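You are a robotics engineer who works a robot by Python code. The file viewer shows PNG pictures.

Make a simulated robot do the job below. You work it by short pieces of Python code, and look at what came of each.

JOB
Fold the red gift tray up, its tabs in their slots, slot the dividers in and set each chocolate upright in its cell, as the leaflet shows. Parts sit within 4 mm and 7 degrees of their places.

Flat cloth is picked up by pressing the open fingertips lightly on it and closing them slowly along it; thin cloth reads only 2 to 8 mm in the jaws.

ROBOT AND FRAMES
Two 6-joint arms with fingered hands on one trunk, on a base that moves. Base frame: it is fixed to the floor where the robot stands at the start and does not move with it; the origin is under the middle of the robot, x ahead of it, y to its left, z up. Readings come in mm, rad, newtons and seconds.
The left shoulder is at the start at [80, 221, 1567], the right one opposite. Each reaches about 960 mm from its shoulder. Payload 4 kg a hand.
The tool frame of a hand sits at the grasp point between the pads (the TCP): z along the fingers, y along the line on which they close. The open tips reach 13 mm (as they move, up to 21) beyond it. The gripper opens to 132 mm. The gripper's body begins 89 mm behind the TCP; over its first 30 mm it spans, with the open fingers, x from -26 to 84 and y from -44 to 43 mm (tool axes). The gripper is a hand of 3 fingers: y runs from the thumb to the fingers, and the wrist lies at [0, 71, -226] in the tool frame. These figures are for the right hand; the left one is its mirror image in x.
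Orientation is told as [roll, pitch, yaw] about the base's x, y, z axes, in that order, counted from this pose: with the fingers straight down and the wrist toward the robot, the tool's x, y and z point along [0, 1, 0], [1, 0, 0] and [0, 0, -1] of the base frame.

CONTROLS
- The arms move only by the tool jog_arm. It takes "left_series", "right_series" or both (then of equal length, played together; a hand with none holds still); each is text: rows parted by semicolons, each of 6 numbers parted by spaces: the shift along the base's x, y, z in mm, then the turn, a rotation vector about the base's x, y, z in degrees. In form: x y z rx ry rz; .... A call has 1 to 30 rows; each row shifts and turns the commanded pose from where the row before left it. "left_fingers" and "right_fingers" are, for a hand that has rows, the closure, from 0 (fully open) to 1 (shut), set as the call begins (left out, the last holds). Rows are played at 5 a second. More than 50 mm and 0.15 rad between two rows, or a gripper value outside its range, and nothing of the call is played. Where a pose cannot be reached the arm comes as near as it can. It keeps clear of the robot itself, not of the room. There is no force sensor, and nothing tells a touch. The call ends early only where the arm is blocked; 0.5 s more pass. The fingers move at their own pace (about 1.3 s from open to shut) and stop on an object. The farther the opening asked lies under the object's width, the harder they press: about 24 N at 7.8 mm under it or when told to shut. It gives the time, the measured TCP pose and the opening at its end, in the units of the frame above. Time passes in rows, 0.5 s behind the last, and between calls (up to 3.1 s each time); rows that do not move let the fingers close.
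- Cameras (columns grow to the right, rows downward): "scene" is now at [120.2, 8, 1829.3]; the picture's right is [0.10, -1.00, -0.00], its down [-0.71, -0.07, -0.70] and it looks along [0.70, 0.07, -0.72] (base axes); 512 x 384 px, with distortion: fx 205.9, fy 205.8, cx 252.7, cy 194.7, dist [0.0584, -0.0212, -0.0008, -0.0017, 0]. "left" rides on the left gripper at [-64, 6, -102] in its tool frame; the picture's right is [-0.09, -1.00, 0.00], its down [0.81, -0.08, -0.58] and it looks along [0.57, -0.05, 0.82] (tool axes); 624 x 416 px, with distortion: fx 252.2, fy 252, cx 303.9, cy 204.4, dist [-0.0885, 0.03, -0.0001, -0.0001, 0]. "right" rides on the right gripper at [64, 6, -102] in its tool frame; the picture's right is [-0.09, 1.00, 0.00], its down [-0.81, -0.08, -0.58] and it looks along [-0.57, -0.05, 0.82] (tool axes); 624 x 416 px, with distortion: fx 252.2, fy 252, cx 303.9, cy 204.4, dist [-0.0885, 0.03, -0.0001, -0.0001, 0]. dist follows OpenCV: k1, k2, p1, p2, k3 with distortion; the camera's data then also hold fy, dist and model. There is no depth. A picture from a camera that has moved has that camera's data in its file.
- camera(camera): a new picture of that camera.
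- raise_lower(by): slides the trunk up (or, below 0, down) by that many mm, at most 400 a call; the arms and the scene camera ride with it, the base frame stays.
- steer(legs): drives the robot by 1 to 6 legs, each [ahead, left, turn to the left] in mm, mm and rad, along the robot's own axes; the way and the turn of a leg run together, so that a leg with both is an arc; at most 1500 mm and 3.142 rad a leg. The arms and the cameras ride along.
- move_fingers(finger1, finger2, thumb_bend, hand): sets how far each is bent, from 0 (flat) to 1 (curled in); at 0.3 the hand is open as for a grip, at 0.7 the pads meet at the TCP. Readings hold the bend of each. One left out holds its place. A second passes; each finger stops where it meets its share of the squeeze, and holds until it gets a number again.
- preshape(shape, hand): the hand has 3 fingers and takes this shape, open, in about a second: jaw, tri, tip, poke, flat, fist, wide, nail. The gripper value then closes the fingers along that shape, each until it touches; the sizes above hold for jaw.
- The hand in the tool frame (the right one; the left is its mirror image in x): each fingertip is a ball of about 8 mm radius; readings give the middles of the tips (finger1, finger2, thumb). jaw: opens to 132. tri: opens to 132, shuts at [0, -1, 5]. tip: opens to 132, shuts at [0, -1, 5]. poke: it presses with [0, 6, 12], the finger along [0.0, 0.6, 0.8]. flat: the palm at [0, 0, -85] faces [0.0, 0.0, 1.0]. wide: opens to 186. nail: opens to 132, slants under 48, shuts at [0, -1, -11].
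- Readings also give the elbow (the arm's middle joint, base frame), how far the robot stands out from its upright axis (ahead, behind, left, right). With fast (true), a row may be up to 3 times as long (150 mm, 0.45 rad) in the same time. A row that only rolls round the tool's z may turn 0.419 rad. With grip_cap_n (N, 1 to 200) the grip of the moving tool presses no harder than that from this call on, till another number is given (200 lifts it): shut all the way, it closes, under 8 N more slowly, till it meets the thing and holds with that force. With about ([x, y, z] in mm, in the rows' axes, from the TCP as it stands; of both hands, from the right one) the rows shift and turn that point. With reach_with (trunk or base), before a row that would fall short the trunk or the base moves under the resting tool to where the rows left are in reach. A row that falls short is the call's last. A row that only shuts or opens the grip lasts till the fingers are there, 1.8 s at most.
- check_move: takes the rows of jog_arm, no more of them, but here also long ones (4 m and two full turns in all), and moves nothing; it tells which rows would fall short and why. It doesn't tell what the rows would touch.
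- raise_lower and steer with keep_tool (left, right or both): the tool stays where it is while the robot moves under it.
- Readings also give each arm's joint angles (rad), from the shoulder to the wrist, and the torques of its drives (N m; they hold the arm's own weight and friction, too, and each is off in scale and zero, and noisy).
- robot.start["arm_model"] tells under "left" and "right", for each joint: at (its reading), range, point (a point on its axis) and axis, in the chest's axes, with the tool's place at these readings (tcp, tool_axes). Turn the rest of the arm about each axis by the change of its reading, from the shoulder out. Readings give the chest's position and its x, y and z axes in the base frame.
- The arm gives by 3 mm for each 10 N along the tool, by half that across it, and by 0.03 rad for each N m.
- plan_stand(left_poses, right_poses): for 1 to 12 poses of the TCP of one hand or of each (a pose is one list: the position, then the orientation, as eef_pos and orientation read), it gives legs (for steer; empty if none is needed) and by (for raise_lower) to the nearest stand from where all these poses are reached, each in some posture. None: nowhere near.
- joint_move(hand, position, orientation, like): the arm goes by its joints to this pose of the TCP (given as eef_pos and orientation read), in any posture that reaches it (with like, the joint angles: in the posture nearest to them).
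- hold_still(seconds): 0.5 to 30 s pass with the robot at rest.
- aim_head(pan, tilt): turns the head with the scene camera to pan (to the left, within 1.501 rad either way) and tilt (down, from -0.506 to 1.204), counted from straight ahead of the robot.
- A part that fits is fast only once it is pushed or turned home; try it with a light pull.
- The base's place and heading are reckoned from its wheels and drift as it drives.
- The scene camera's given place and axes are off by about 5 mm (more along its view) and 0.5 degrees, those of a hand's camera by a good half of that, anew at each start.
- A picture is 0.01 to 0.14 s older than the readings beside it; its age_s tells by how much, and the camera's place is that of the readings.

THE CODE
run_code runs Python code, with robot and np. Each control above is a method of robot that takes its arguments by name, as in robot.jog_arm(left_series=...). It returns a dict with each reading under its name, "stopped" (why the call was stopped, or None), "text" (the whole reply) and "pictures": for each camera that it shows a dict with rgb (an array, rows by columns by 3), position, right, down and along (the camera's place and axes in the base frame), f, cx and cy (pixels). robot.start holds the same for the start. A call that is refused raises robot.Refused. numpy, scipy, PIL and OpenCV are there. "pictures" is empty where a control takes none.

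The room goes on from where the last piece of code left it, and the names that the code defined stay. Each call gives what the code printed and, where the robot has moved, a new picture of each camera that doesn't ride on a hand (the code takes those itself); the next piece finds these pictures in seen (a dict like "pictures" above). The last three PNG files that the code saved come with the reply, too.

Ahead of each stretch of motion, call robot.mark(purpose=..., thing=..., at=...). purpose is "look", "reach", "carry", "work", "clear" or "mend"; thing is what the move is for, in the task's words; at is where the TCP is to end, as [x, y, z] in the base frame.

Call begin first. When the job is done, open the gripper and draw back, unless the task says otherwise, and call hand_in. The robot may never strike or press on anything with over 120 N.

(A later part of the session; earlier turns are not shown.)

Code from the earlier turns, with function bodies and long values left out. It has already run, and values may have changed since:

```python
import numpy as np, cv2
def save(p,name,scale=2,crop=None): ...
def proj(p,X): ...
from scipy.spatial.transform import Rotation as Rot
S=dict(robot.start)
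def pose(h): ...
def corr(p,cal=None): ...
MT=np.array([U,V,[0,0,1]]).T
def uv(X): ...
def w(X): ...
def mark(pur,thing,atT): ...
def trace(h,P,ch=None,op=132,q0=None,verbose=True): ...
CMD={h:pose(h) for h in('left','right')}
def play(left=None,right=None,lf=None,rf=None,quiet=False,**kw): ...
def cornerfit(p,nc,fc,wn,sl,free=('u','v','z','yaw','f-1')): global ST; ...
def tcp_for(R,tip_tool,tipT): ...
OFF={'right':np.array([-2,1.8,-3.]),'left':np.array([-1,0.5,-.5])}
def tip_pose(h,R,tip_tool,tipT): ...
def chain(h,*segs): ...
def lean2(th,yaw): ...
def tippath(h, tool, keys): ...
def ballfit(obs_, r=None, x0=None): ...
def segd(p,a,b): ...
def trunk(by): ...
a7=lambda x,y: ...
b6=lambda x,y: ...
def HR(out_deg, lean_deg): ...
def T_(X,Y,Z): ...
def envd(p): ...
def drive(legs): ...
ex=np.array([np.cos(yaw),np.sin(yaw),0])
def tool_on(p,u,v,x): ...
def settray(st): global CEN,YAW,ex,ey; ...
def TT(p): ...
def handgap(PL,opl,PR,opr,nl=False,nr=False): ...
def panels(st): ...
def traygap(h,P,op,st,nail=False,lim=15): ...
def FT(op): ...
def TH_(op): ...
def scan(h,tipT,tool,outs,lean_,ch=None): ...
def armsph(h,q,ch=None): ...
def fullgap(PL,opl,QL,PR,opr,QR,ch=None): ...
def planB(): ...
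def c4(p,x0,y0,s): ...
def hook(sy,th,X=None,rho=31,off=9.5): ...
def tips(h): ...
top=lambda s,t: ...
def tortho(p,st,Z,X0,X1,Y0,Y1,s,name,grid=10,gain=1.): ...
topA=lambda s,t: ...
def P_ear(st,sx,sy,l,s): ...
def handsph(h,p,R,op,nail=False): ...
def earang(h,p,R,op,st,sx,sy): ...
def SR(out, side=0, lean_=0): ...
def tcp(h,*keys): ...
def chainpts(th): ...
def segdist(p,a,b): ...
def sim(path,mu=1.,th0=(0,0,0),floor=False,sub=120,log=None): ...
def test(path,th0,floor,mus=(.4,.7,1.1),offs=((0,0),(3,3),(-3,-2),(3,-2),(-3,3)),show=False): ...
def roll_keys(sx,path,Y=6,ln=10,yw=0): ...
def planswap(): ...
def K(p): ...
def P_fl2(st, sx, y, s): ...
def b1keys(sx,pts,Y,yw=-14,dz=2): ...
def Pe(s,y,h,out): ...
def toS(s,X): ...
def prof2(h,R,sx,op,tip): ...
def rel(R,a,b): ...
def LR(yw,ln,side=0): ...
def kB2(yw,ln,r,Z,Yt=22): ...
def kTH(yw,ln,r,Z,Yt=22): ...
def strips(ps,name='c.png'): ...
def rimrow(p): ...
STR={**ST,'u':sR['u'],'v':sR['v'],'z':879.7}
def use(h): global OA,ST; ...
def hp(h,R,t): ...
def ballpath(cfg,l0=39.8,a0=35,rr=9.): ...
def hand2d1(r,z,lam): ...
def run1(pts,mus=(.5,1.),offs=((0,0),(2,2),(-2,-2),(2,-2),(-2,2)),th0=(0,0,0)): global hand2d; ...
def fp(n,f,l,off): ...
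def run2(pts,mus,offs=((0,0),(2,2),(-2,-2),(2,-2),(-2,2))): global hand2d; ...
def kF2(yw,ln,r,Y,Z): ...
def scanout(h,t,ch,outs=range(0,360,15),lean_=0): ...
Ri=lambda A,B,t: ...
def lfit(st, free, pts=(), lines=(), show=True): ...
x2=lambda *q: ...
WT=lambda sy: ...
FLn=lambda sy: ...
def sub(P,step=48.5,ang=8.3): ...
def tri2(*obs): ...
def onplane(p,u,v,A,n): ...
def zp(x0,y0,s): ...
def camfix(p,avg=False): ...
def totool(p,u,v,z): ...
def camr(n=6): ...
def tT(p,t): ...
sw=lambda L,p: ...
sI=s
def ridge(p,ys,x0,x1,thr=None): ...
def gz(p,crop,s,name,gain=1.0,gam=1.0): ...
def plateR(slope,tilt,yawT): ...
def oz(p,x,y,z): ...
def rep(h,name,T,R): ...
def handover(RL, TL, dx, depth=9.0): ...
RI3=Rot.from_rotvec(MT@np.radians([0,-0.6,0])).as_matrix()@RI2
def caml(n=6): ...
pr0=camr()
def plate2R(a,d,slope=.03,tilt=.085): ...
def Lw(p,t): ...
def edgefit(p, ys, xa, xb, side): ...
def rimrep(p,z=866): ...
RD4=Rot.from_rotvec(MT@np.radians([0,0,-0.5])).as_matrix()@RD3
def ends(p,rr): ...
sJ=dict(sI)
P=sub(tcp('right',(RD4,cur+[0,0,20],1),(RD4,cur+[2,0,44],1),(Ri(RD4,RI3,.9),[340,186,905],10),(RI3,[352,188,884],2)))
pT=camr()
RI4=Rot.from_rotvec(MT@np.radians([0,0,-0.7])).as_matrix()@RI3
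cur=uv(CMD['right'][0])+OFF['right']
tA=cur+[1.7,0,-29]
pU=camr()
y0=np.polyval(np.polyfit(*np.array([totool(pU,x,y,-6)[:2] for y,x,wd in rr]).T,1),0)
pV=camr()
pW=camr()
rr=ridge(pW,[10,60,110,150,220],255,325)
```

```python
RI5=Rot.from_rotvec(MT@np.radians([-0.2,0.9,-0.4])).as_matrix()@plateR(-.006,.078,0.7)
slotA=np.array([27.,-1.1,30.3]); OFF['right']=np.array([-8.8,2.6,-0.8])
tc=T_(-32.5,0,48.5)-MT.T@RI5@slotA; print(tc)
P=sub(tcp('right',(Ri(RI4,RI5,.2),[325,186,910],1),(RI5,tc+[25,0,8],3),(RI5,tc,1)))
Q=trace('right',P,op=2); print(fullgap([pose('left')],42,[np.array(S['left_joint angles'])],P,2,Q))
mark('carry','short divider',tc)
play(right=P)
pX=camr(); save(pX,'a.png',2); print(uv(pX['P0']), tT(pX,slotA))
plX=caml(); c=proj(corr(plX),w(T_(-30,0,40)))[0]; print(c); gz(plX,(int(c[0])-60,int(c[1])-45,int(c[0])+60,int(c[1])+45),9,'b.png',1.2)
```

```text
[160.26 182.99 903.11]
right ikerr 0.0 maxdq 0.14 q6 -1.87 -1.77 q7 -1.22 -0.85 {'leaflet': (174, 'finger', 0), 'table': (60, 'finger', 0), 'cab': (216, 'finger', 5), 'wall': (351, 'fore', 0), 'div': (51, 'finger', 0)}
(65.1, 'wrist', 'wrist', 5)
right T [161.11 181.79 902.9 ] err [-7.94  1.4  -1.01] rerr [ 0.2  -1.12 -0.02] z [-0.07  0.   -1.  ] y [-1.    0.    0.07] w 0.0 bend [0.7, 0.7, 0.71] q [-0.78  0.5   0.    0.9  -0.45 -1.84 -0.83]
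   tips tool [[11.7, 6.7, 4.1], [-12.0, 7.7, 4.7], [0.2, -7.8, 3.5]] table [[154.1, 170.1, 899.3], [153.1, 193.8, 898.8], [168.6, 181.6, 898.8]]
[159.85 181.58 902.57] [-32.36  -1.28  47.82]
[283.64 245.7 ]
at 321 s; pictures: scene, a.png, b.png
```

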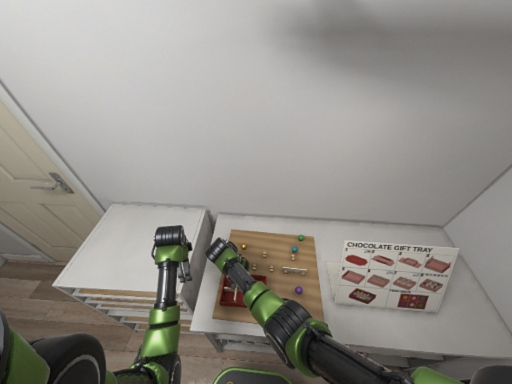

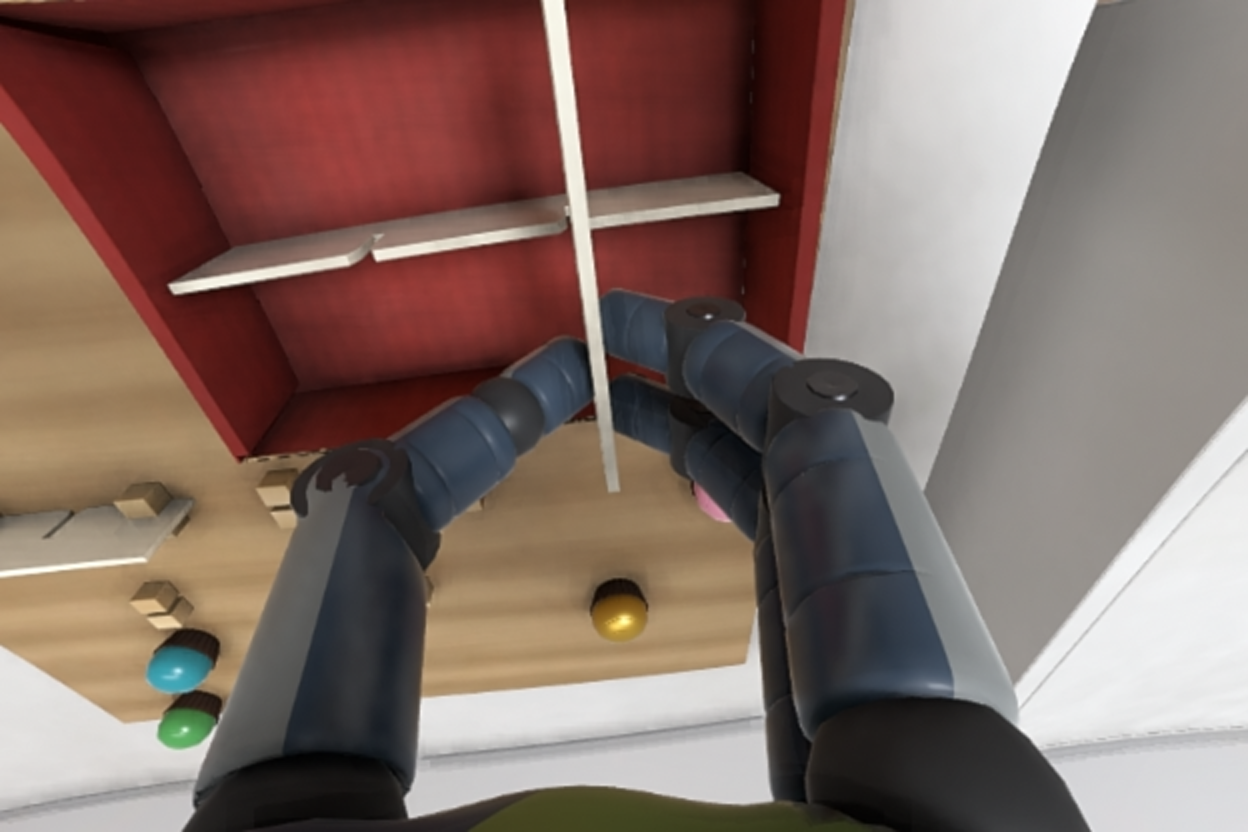

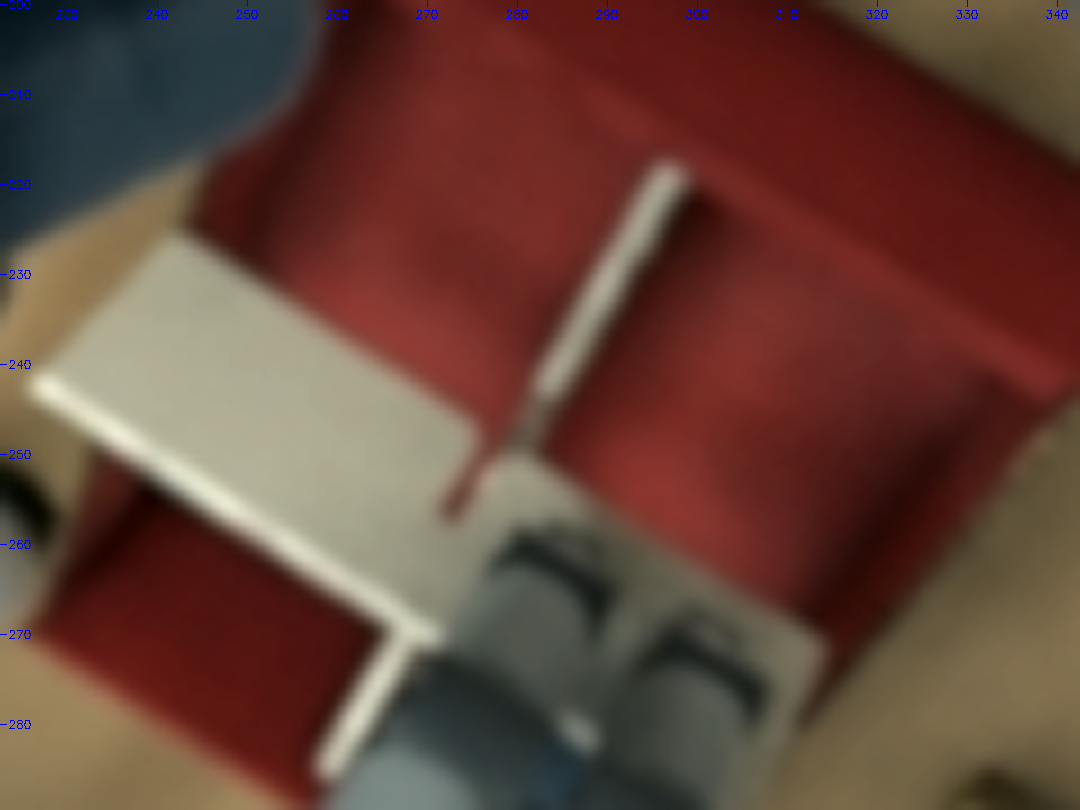

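```python
def Lcheck(pl,longpts,slotpts,Xs,cor=()):
    E=np.array([TT(oz(pl,x,y,862+2.5)) for x,y in longpts]); c=np.polyfit(E[:,0],E[:,1],1)
    print('cam',TT(uv(corr(pl)['position'])).round(0),'long',E.round(1).tolist())
    for x,y in list(slotpts)+list(cor):
        q=TT(onplane(pl,x,y,T_(Xs,0,0),ex)); print(q.round(1),'dY %.2f'%(q[1]-np.polyval(c,Xs)))
Lcheck(plX,[(296.6,219.5),(283.3,242.8),(266.8,271.5),(259.6,284.2)],[(272.8,256.6),(275.6,252.4),(278,248.5)],-32,[(242.3,224.6),(314.8,270.6),(226.8,241.3)])
gz(pX,(75,115,135,155),12,'a.png'); gz(pX,(350,80,410,120),12,'b.png'); gz(pX,(265,90,315,130),14,'c.png')
```

```text
cam [-291.    4.  273.] long [[-83.4, -3.2, 40.1], [-34.7, -2.4, 40.1], [41.1, -1.3, 40.1], [82.1, -0.6, 40.1]]
[-32.   -4.1  67.3] dY -1.68
[-32.   -4.1  59. ] dY -1.64
[-32.   -4.3  51.3] dY -1.83
[-32.  -62.1  49.5] dY -59.65
[-32.   52.9  49.8] dY 55.32
[-32.  -62.   85.8] dY -59.60
at 321 s; pictures: a.png, b.png, c.png
```

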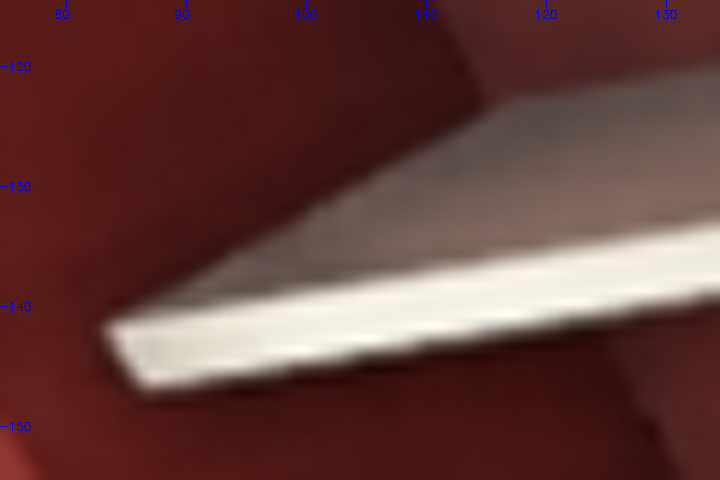

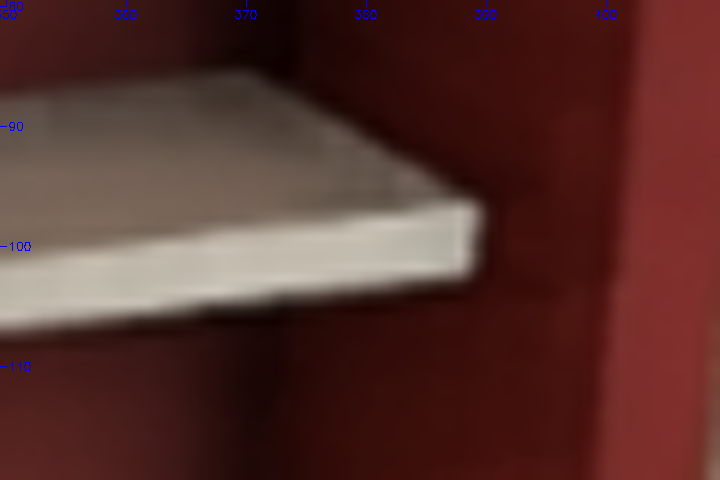

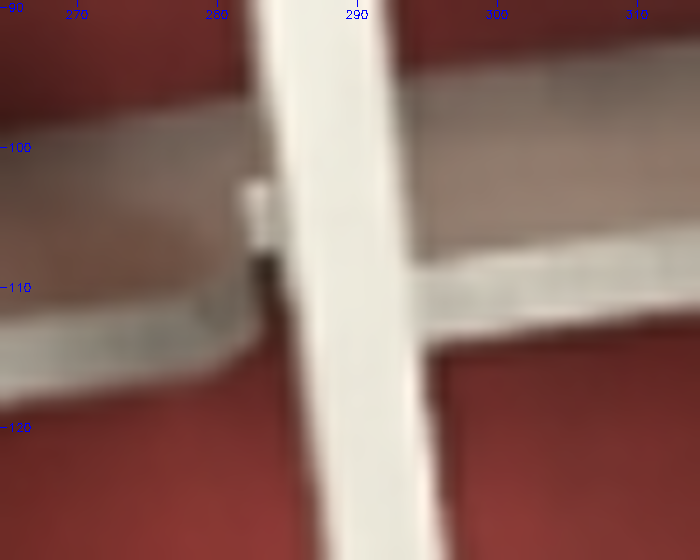

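```python
for z in (861,862,863):
    X=np.array([TT(oz(pX,x,y,z))[:2] for x,y in ((84.7,144.2),(279,113.5),(389,99.3))]); print(z,X.round(1).tolist(),'len',(X[0,0]-X[-1,0]).round(1))
print([tT(pX,[x,1.75-.006*x-.078*(z+5.2),z]).round(1).tolist() for x,z in ((-30.2,-5.2),(27,-5.2),(27,30.3),(84,30.3))])
print('far rim',[TT(oz(pX,x,y,866))[:2].round(1).tolist() for x,y in ((130,228.3),(160,223.5),(290,208))], 'near rim',[TT(oz(pX,x,y,866))[:2].round(1).tolist() for x,y in ((20,2),)])
print('left rim',[TT(oz(pX,x/2,y/2,867.5))[:2].round(1).tolist() for x,y in ((790,340),(808,160),(822,10))],'right rim',[TT(oz(pX,x/2,y/2,867.5))[:2].round(1).tolist() for x,y in ((247,452),(100,228),(0,85))])
gz(pX,(115,200,305,240),6,'a.png',1.3)
```

```text
861 [[88.1, 2.6], [-26.2, 0.5], [-88.1, -0.8]] len 176.2
862 [[87.3, 2.3], [-26.3, 0.2], [-87.7, -1.1]] len 175.0
863 [[86.4, 2.1], [-26.3, -0.0], [-87.3, -1.3]] len 173.7
[[-32.5, 55.9, 83.5], [-32.4, -1.3, 83.4], [-32.3, -1.3, 47.8], [-32.2, -58.3, 47.7]]
far rim [[87.8, 62.6], [65.4, 61.6], [-24.6, 61.7]] near rim [[72.9, -58.7]]
left rim [[-93.4, 41.1], [-92.8, -11.5], [-92.5, -43.4]] right rim [[89.9, 59.0], [90.6, -16.7], [90.0, -46.6]]
at 321 s; pictures: a.png
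```

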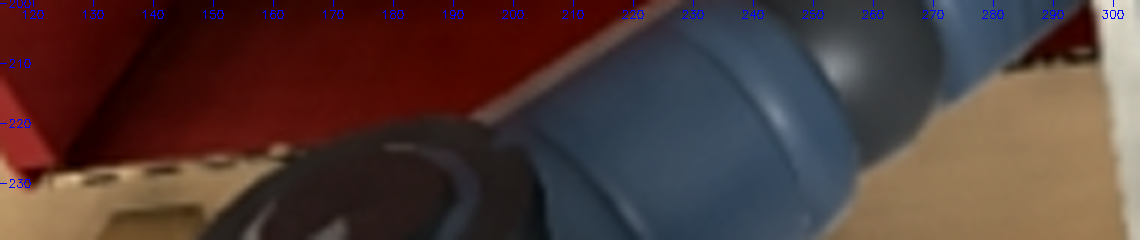

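```python
RI6=Rot.from_rotvec(MT@np.radians([0,0,0.6])).as_matrix()@RI5
sc=uv(CMD['right'][0])+OFF['right']+MT.T@RI5@slotA
P=tippath('right',slotA,[(RI6,sc+[2.4,1.6,-3],1),(RI6,sc+[2.4,1.6,-9],1)])
mark('work','short divider',uv(P[-1][0])+OFF['right']-[0,0,37])
play(right=P)
def look2():
    global pY,plY
    pY=camr(); plY=caml(); print(uv(pY['P0']), tT(pY,slotA)); gz(pY,(255,90,325,140),14,'a.png'); gz(plY,(250,215,310,290),13,'b.png',1.2)
look2()
```

```text
right T [162.21 182.28 895.  ] err [-8.96  0.27  0.09] rerr [-0.02 -1.24  0.31] z [-0.07 -0.01 -1.  ] y [-1.   -0.01  0.07] w 0.0 bend [0.7, 0.7, 0.71] q [-0.78  0.52  0.    0.85 -0.45 -1.8  -0.83]
   tips tool [[11.7, 6.7, 4.1], [-12.0, 7.7, 4.7], [0.2, -7.8, 3.5]] table [[155.4, 170.5, 891.4], [154.0, 194.1, 890.8], [169.7, 182.2, 890.9]]
[161.87 182.99 895.29] [-29.82  -0.04  40.67]
at 322 s; pictures: scene, a.png, b.png
```

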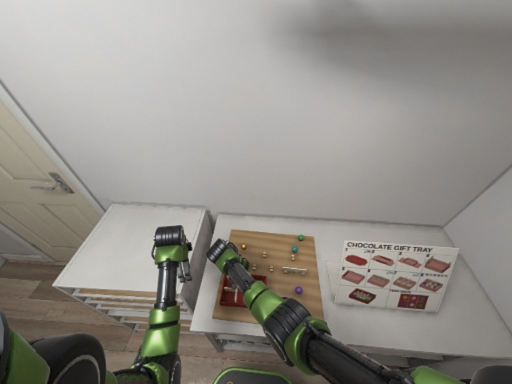

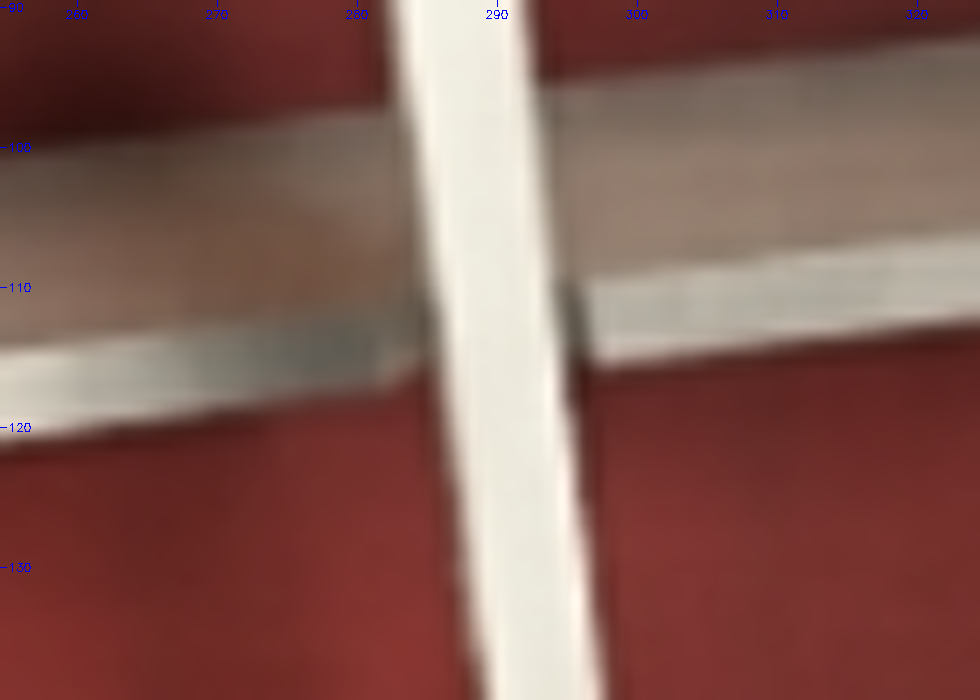

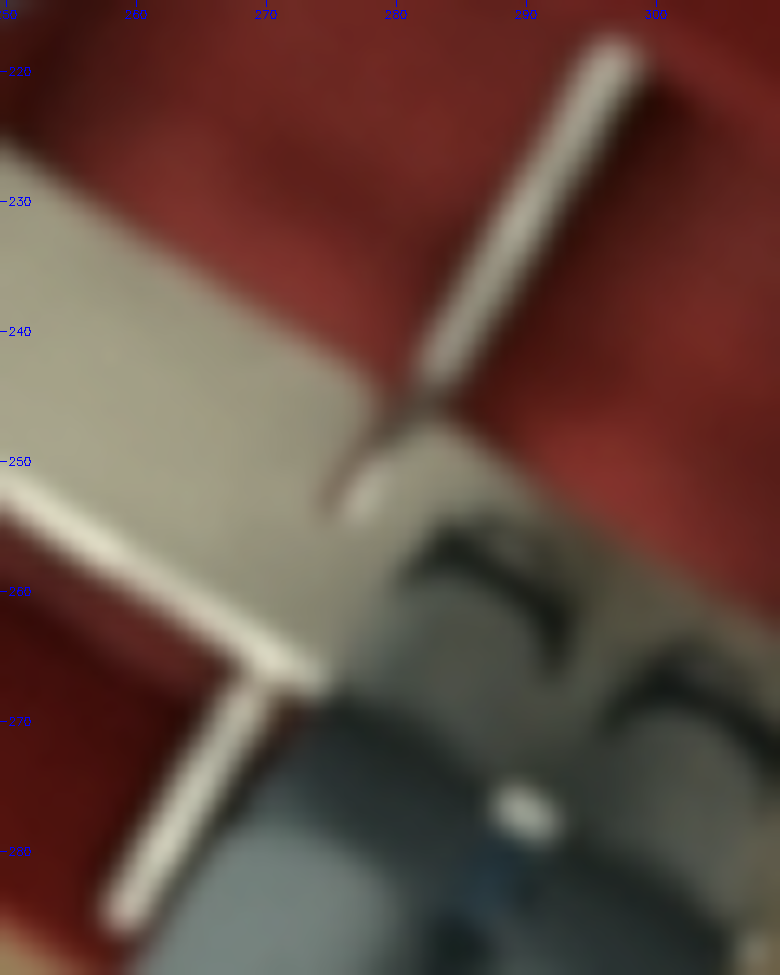

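```python
cur=uv(CMD['right'][0])+OFF['right']
play(right=tcp('right',(RI6,cur+[0.2,0.8,-18.5],3)))
look2()
```

```text
right T [161.68 186.33 876.6 ] err [-9.69  3.53  0.19] rerr [-0.01 -1.24  0.43] z [-0.07 -0.01 -1.  ] y [-1.   -0.02  0.07] w 0.0 bend [0.7, 0.7, 0.71] q [-0.77  0.55  0.    0.74 -0.45 -1.73 -0.8 ]
   tips tool [[11.7, 6.7, 4.1], [-12.0, 7.7, 4.7], [0.2, -7.8, 3.5]] table [[154.9, 174.5, 873.0], [153.5, 198.2, 872.4], [169.2, 186.2, 872.5]]
[161.89 185.67 876.48] [-29.82   2.65  21.84]
at 323 s; pictures: scene, a.png, b.png
```

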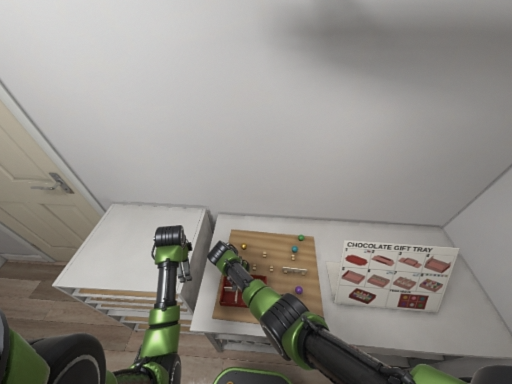

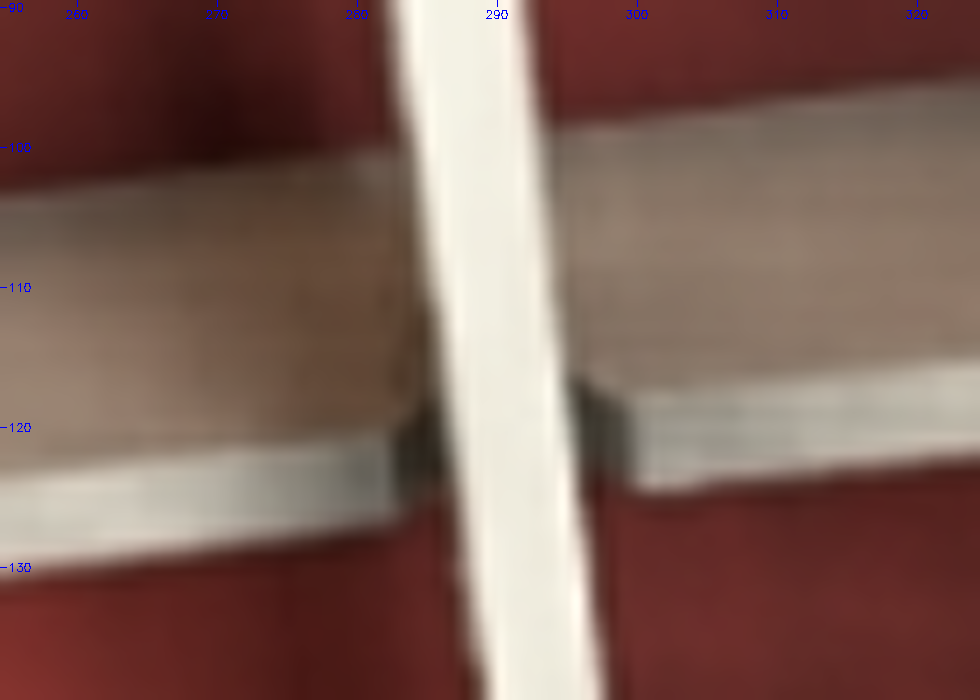

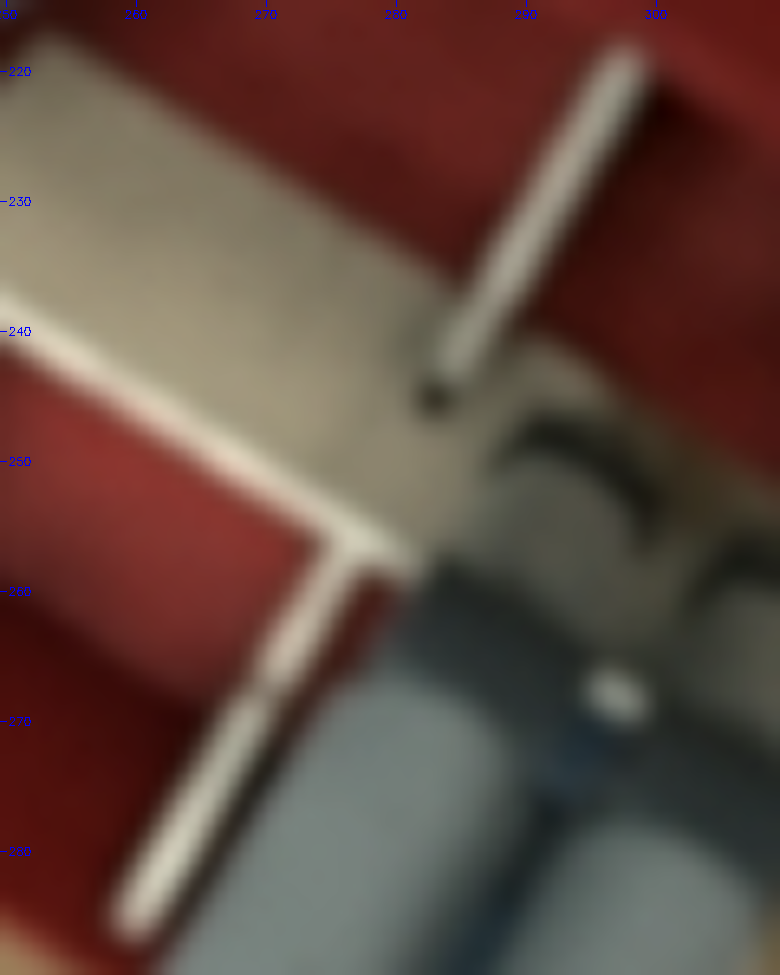

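```python
gz(plY,(228,205,288,255),15,'a.png',1.2); gz(plX,(215,215,275,265),15,'b.png',1.2)
def ridge2(p,pts,half=5):
    g=p['rgb'][...,1].astype(float); out=[]
    for x,y in pts:
        xs=np.arange(int(x)-half,int(x)+half+1); r=g[y,xs]; wgt=np.clip(r-(r.max()+r.min())/2+10,0,None); out.append(((xs*wgt).sum()/wgt.sum(),y))
    return out
for p in (plX,plY):
    R_=ridge2(p,[(294,224),(290,231),(287,236),(263,278),(261,282)]); print(np.round(R_,2).tolist(),[TT(oz(plX,x,y,864.5))[1].round(2) for x,y in R_])
```

```text
[[293.88, 224.0], [289.82, 231.0], [287.09, 236.0], [263.07, 278.0], [260.93, 282.0]] [np.float64(-3.26), np.float64(-3.12), np.float64(-2.8), np.float64(-1.05), np.float64(-0.62)]
[[295.04, 224.0], [291.0, 231.0], [287.96, 236.0], [263.92, 278.0], [261.67, 282.0]] [np.float64(-2.02), np.float64(-1.81), np.float64(-1.82), np.float64(0.11), np.float64(0.4)]
at 323 s; pictures: a.png, b.png
```

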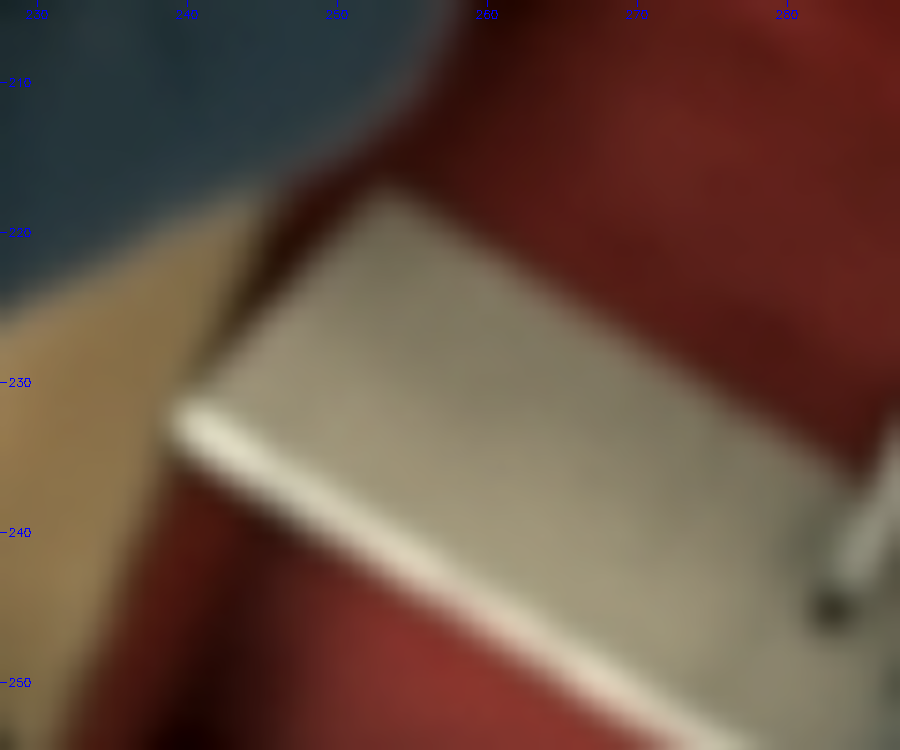

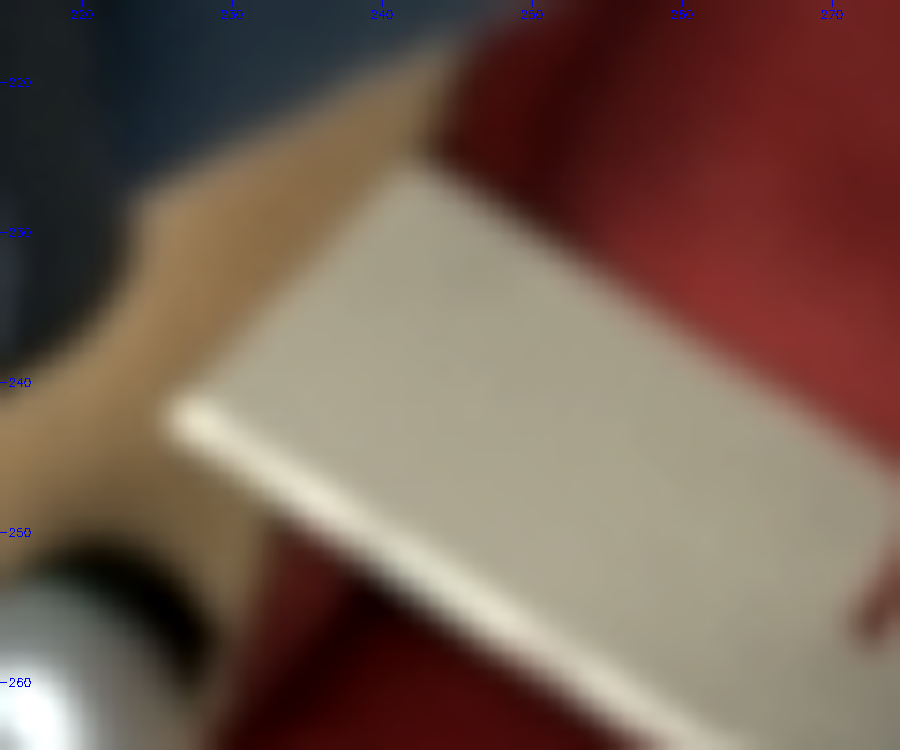

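```python
for nm,Xs,pp in (('X',-32,((242.2,224.6),(225.8,242.0))),('Y',-29.6,((253.2,216.6),(239.2,232.2),(282.8,245.1)))):
    print(nm,[TT(onplane(plX,x,y,T_(Xs,0,0),ex)).round(1).tolist() for x,y in pp])
```

```text
X [[-32.0, -62.2, 49.6], [-32.0, -62.4, 87.4]]
Y [[-29.6, -59.0, 24.0], [-29.6, -58.8, 61.3], [-29.6, -1.4, 39.5]]
at 323 s; pictures: none, as the robot has not moved
```

```python
cur=uv(CMD['right'][0])+OFF['right']
play(right=tcp('right',(RI6,cur+[0,-1.4,-1],1),(RI6,cur+[0,-1.4,-9],2)))
look2()
```

```text
right T [163.27 183.67 869.  ] err [-8.1   2.26  1.59] rerr [ 0.1  -1.23  0.3 ] z [-0.07 -0.   -1.  ] y [-1.   -0.01  0.07] w 0.0 bend [0.7, 0.7, 0.71] q [-0.77  0.56  0.    0.69 -0.45 -1.7  -0.78]
   tips tool [[11.7, 6.7, 4.1], [-12.0, 7.7, 4.7], [0.2, -7.8, 3.5]] table [[156.5, 171.9, 865.4], [155.1, 195.5, 864.8], [170.8, 183.6, 864.9]]
[162.02 184.18 868.25] [-29.72   1.19  13.6 ]
at 325 s; pictures: scene, a.png, b.png
```

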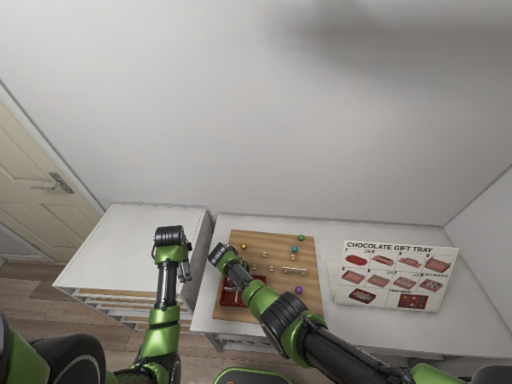

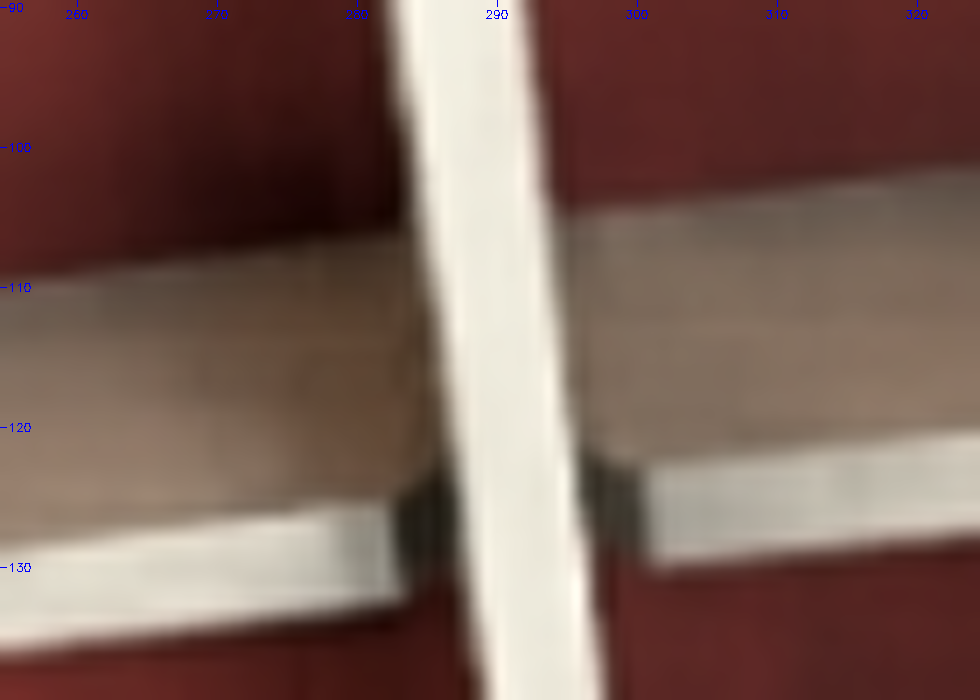

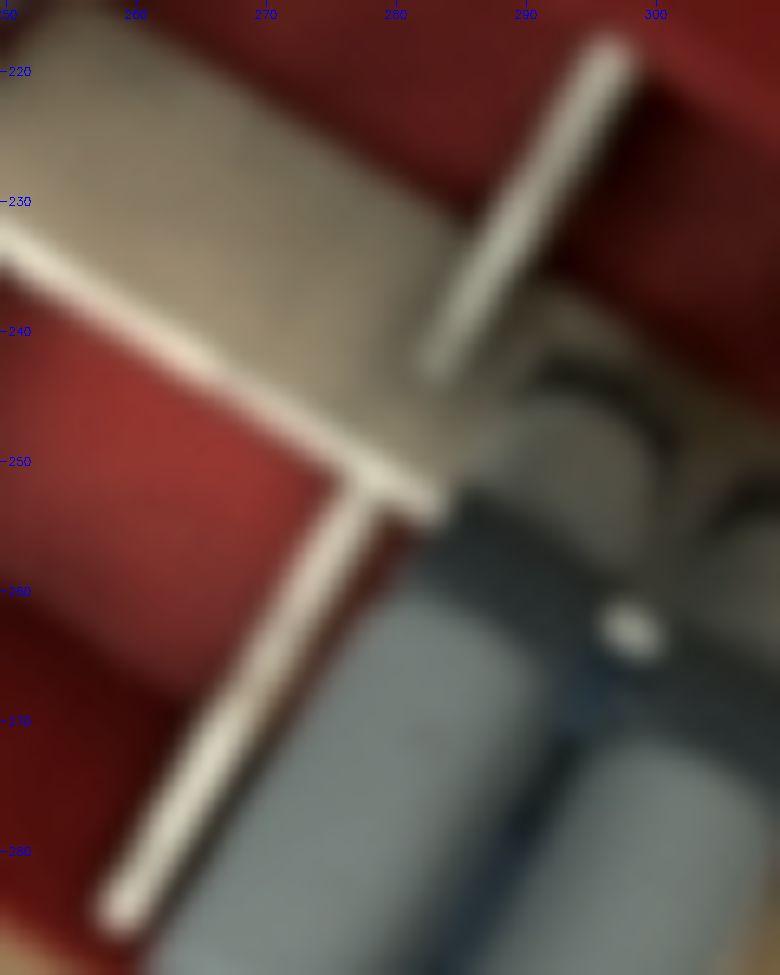

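```python
cur=uv(CMD['right'][0])+OFF['right']
play(right=tcp('right',(RI6,cur+[-0.5,0,-14],3)))
pY=camr(); plY=caml(); print(uv(pY['P0']), tT(pY,slotA)); save(pY,'a.png',2); gz(plY,(230,190,350,290),9,'b.png',1.2)
```

```text
right T [161.9  182.22 855.  ] err [-8.97  0.82  1.59] rerr [ 0.1  -1.12  0.42] z [-0.07 -0.   -1.  ] y [-1.   -0.02  0.07] w 0.0 bend [0.7, 0.7, 0.71] q [-0.78  0.6   0.    0.58 -0.44 -1.63 -0.74]
   tips tool [[11.7, 6.7, 4.1], [-12.0, 7.7, 4.7], [0.3, -7.7, 3.0]] table [[155.1, 170.4, 851.4], [153.7, 194.1, 850.9], [169.4, 182.0, 851.4]]
[161.18 182.91 855.02] [-30.56  -0.05   0.34]
at 326 s; pictures: scene, a.png, b.png
```

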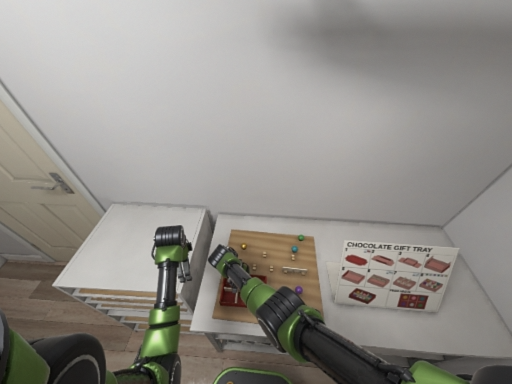

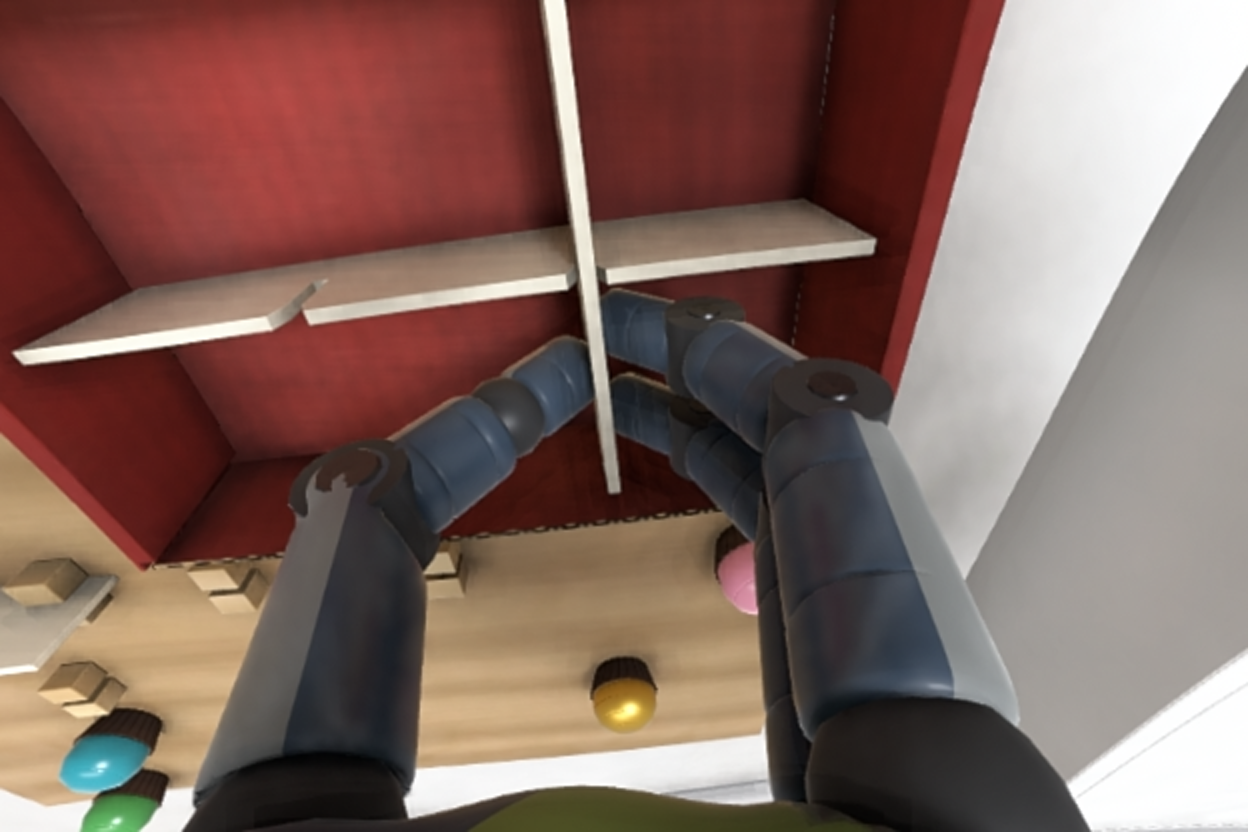

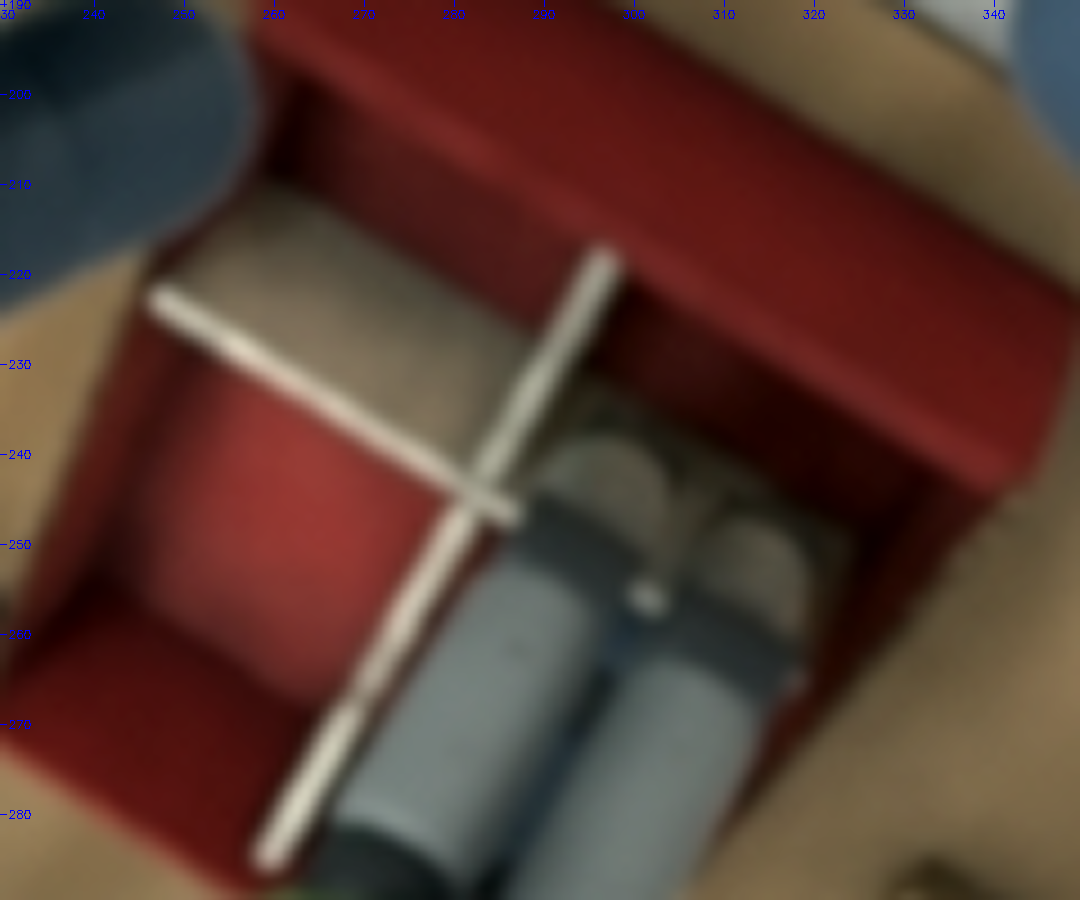

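```python
mark('clear','short divider',uv(pY['P0'])+[0,0,45])
play(right=[CMD['right']]*3,rf=1-24/132,quiet=True)
pZ=camr(); save(pZ,'b.png',2)
RA=HR(270,-5.2); OFF['right']=np.array([-8.8,2.8,0.5])
cur=uv(CMD['right'][0])+OFF['right']
P=sub(tcp('right',(RI6,cur+[0,0,20],1),(RI6,cur+[2,0,44],1),(Ri(RI6,RA,.9),[372,262,905],10),(RA,[388.5,268.5,884],2)))
Q=trace('right',P,op=24)
mark('reach','short divider',[388.5,268.5,884])
play(right=P)
pT=camr(); save(pT,'a.png',2); print(uv(pT['P0']))
rr=ridge(pT,[10,60,110,150,190],262,325); print([oz(pT,x,y,860)[:2].round(1).tolist() for y,x,wd in rr],[totool(pT,x,y,24)[:2].round(1).tolist() for y,x,wd in rr])
```

```text
right ikerr 0.0 maxdq 0.22 q6 -1.81 -0.91 q7 -2.89 -0.77 {'leaflet': (104, 'cam', 14), 'table': (14, 'finger', 0), 'cab': (199, 'finger', 0), 'wall': (266, 'finger', 14), 'div': (8, 'finger', 14)}
right T [388.79 266.64 881.5 ] err [-8.51  0.94 -2.  ] rerr [1.02 0.17 0.11] z [-0.   -0.07 -1.  ] y [ 0.   -1.    0.07] w 24.2 bend [0.62, 0.63, 0.62] q [-0.23  0.15  0.    1.35 -0.16 -0.89 -2.86]
   tips tool [[12.2, 19.9, 5.0], [-12.5, 20.2, 4.7], [0.2, -20.7, 4.6]] table [[401.0, 246.5, 877.9], [376.3, 246.1, 878.3], [388.9, 287.0, 875.4]]
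[388.42 267.37 882.07]
[[459.4, 266.2], [441.3, 266.6], [419.8, 267.0], [399.3, 267.5], [374.8, 268.0]] [[71.2, -0.6], [52.8, -1.0], [30.9, -1.4], [10.2, -1.9], [-14.7, -2.4]]
at 332 s; pictures: scene, b.png, a.png
```

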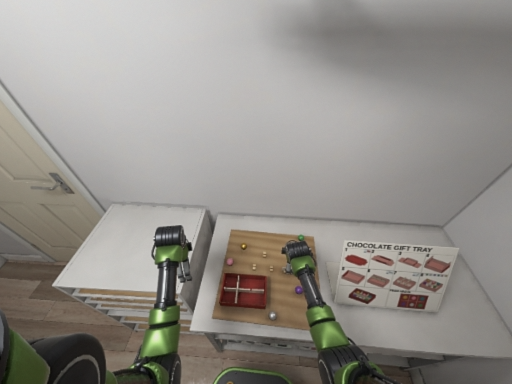

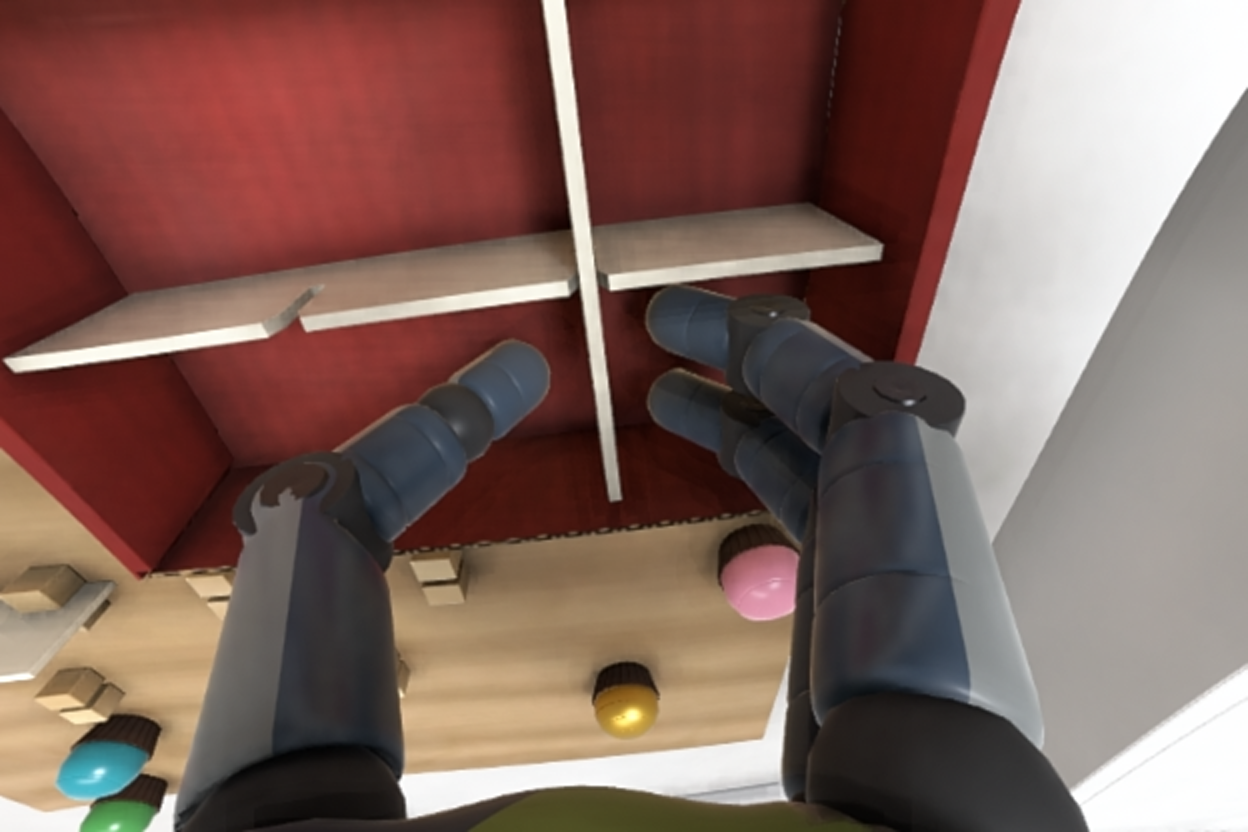

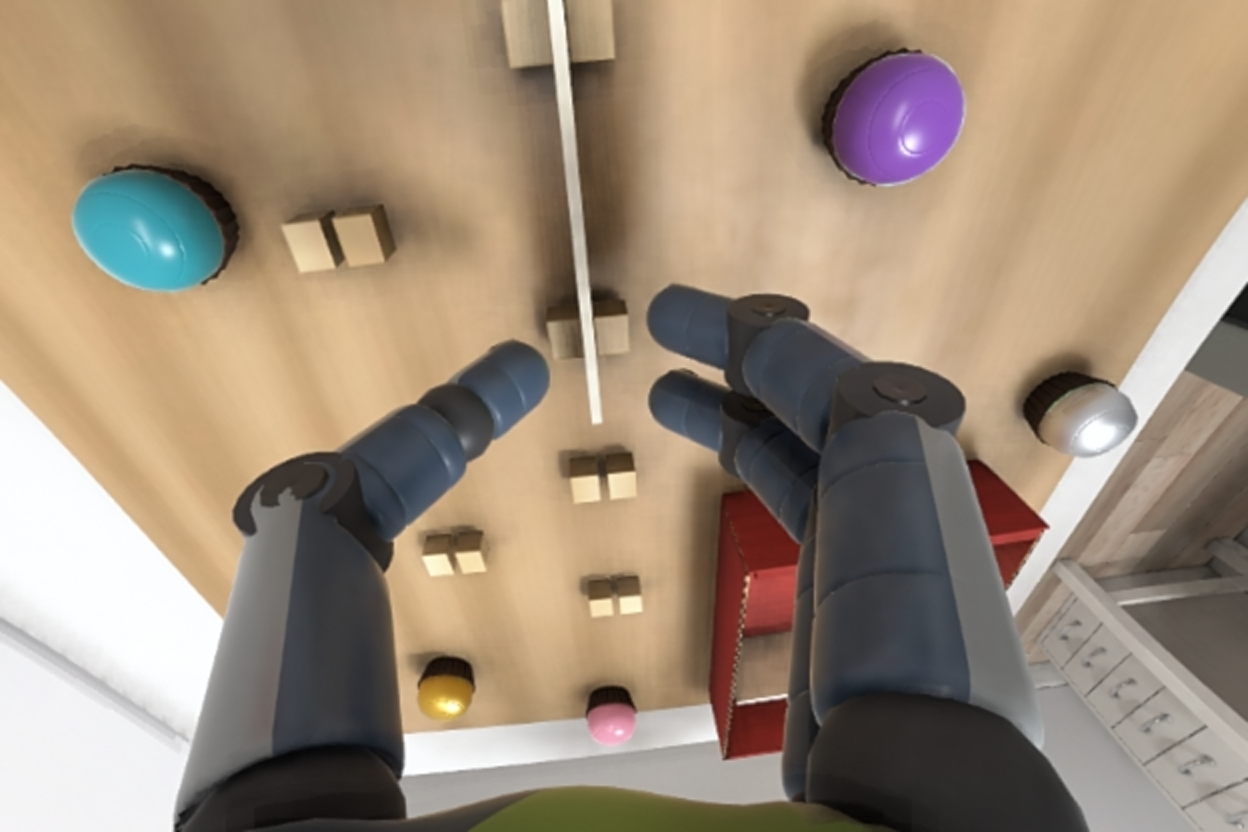

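```python
cur=uv(CMD['right'][0])+OFF['right']; tA=cur+[0,1.4,-28]
play(right=tcp('right',(RA,cur+[0,1.4,-14],1),(RA,tA,2)),rf=1-17/132)
pU=camr(); rr=ridge(pU,[10,60,110,150,220],262,325); X=np.array([totool(pU,x,y,-6)[:2] for y,x,wd in rr]); print(uv(pU['P0']),X.tolist())
y0=np.polyval(np.polyfit(*X.T,1),0); print(y0); save(pU,'b.png',2)
assert abs(y0-1.6)<2.2
mark('carry','short divider',tA+[0,0,45])
play(right=[CMD['right']]*2,rf=1,grip_cap_n=12,quiet=True)
play(right=tcp('right',(RA,tA+[0,0,6],1),(RA,tA+[0,0,20],1),(RA,tA+[-4,-2,45],1)))
pW=camr(); save(pW,'a.png',2); rr=ridge(pW,[10,60,110,150,220],255,325); print([totool(pW,x,y,-6)[:2].round(1).tolist() for y,x,wd in rr],rr[:,2].round(1))
for y in (10,40,70,100): print(y, pW['rgb'][y,268:304,2])
gz(pW,(275,85,315,140),16,'c.png',1.5)
```

```text
right T [389.31 269.22 855.5 ] err [-7.99  2.12  0.  ] rerr [1.02 0.17 0.11] z [-0.   -0.07 -1.  ] y [ 0.   -1.    0.07] w 16.7 bend [0.67, 0.67, 0.65] q [-0.23  0.18  0.    1.24 -0.17 -0.81 -2.84]
   tips tool [[12.4, 13.0, 4.8], [-12.2, 13.9, 4.2], [-0.3, -12.8, 1.5]] table [[401.7, 255.9, 851.6], [377.1, 255.0, 852.4], [389.0, 281.9, 853.1]]
[388.16 269.23 855.18] [[68.93, 3.12], [54.97, 2.81], [38.39, 2.42], [22.61, 2.09], [-13.28, 1.35]]
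1.6188627592422542
right T [383.38 264.45 900.2 ] err [-9.92 -0.65 -0.3 ] rerr [1.02 0.17 0.11] z [-0.   -0.07 -1.  ] y [ 0.   -1.    0.07] w 0.0 bend [0.7, 0.7, 0.71] q [-0.24  0.14  0.    1.41 -0.16 -0.95 -2.85]
   tips tool [[11.5, 6.7, 5.7], [-12.6, 6.5, 5.3], [0.6, -8.1, 3.2]] table [[394.9, 257.4, 895.0], [370.8, 257.6, 895.4], [384.0, 272.3, 896.4]]
Traceback (most recent call last):
  File "code297", line 9, in <module>
    pW=camr(); save(pW,'a.png',2); rr=ridge(pW,[10,60,110,150,220],255,325); print([totool(pW,x,y,-6)[:2].round(1).tolist() for y,x,wd in rr],rr[:,2].round(1))
                                      ~~~~~^^^^^^^^^^^^^^^^^^^^^^^^^^^^^^^^
  File "code237", line 11, in ridge
    a,b=e(-1),e(1); out.append((y,x0+(a+b)/2,b-a))
        ~^^^^
  File "code237", line 10, in e
    return j-d*(t-r[j])/(r[j-d]-r[j])
                         ~^^^^^
IndexError: index 70 is out of bounds for axis 0 with size 70
at 335 s; pictures: scene, b.png, a.png
```

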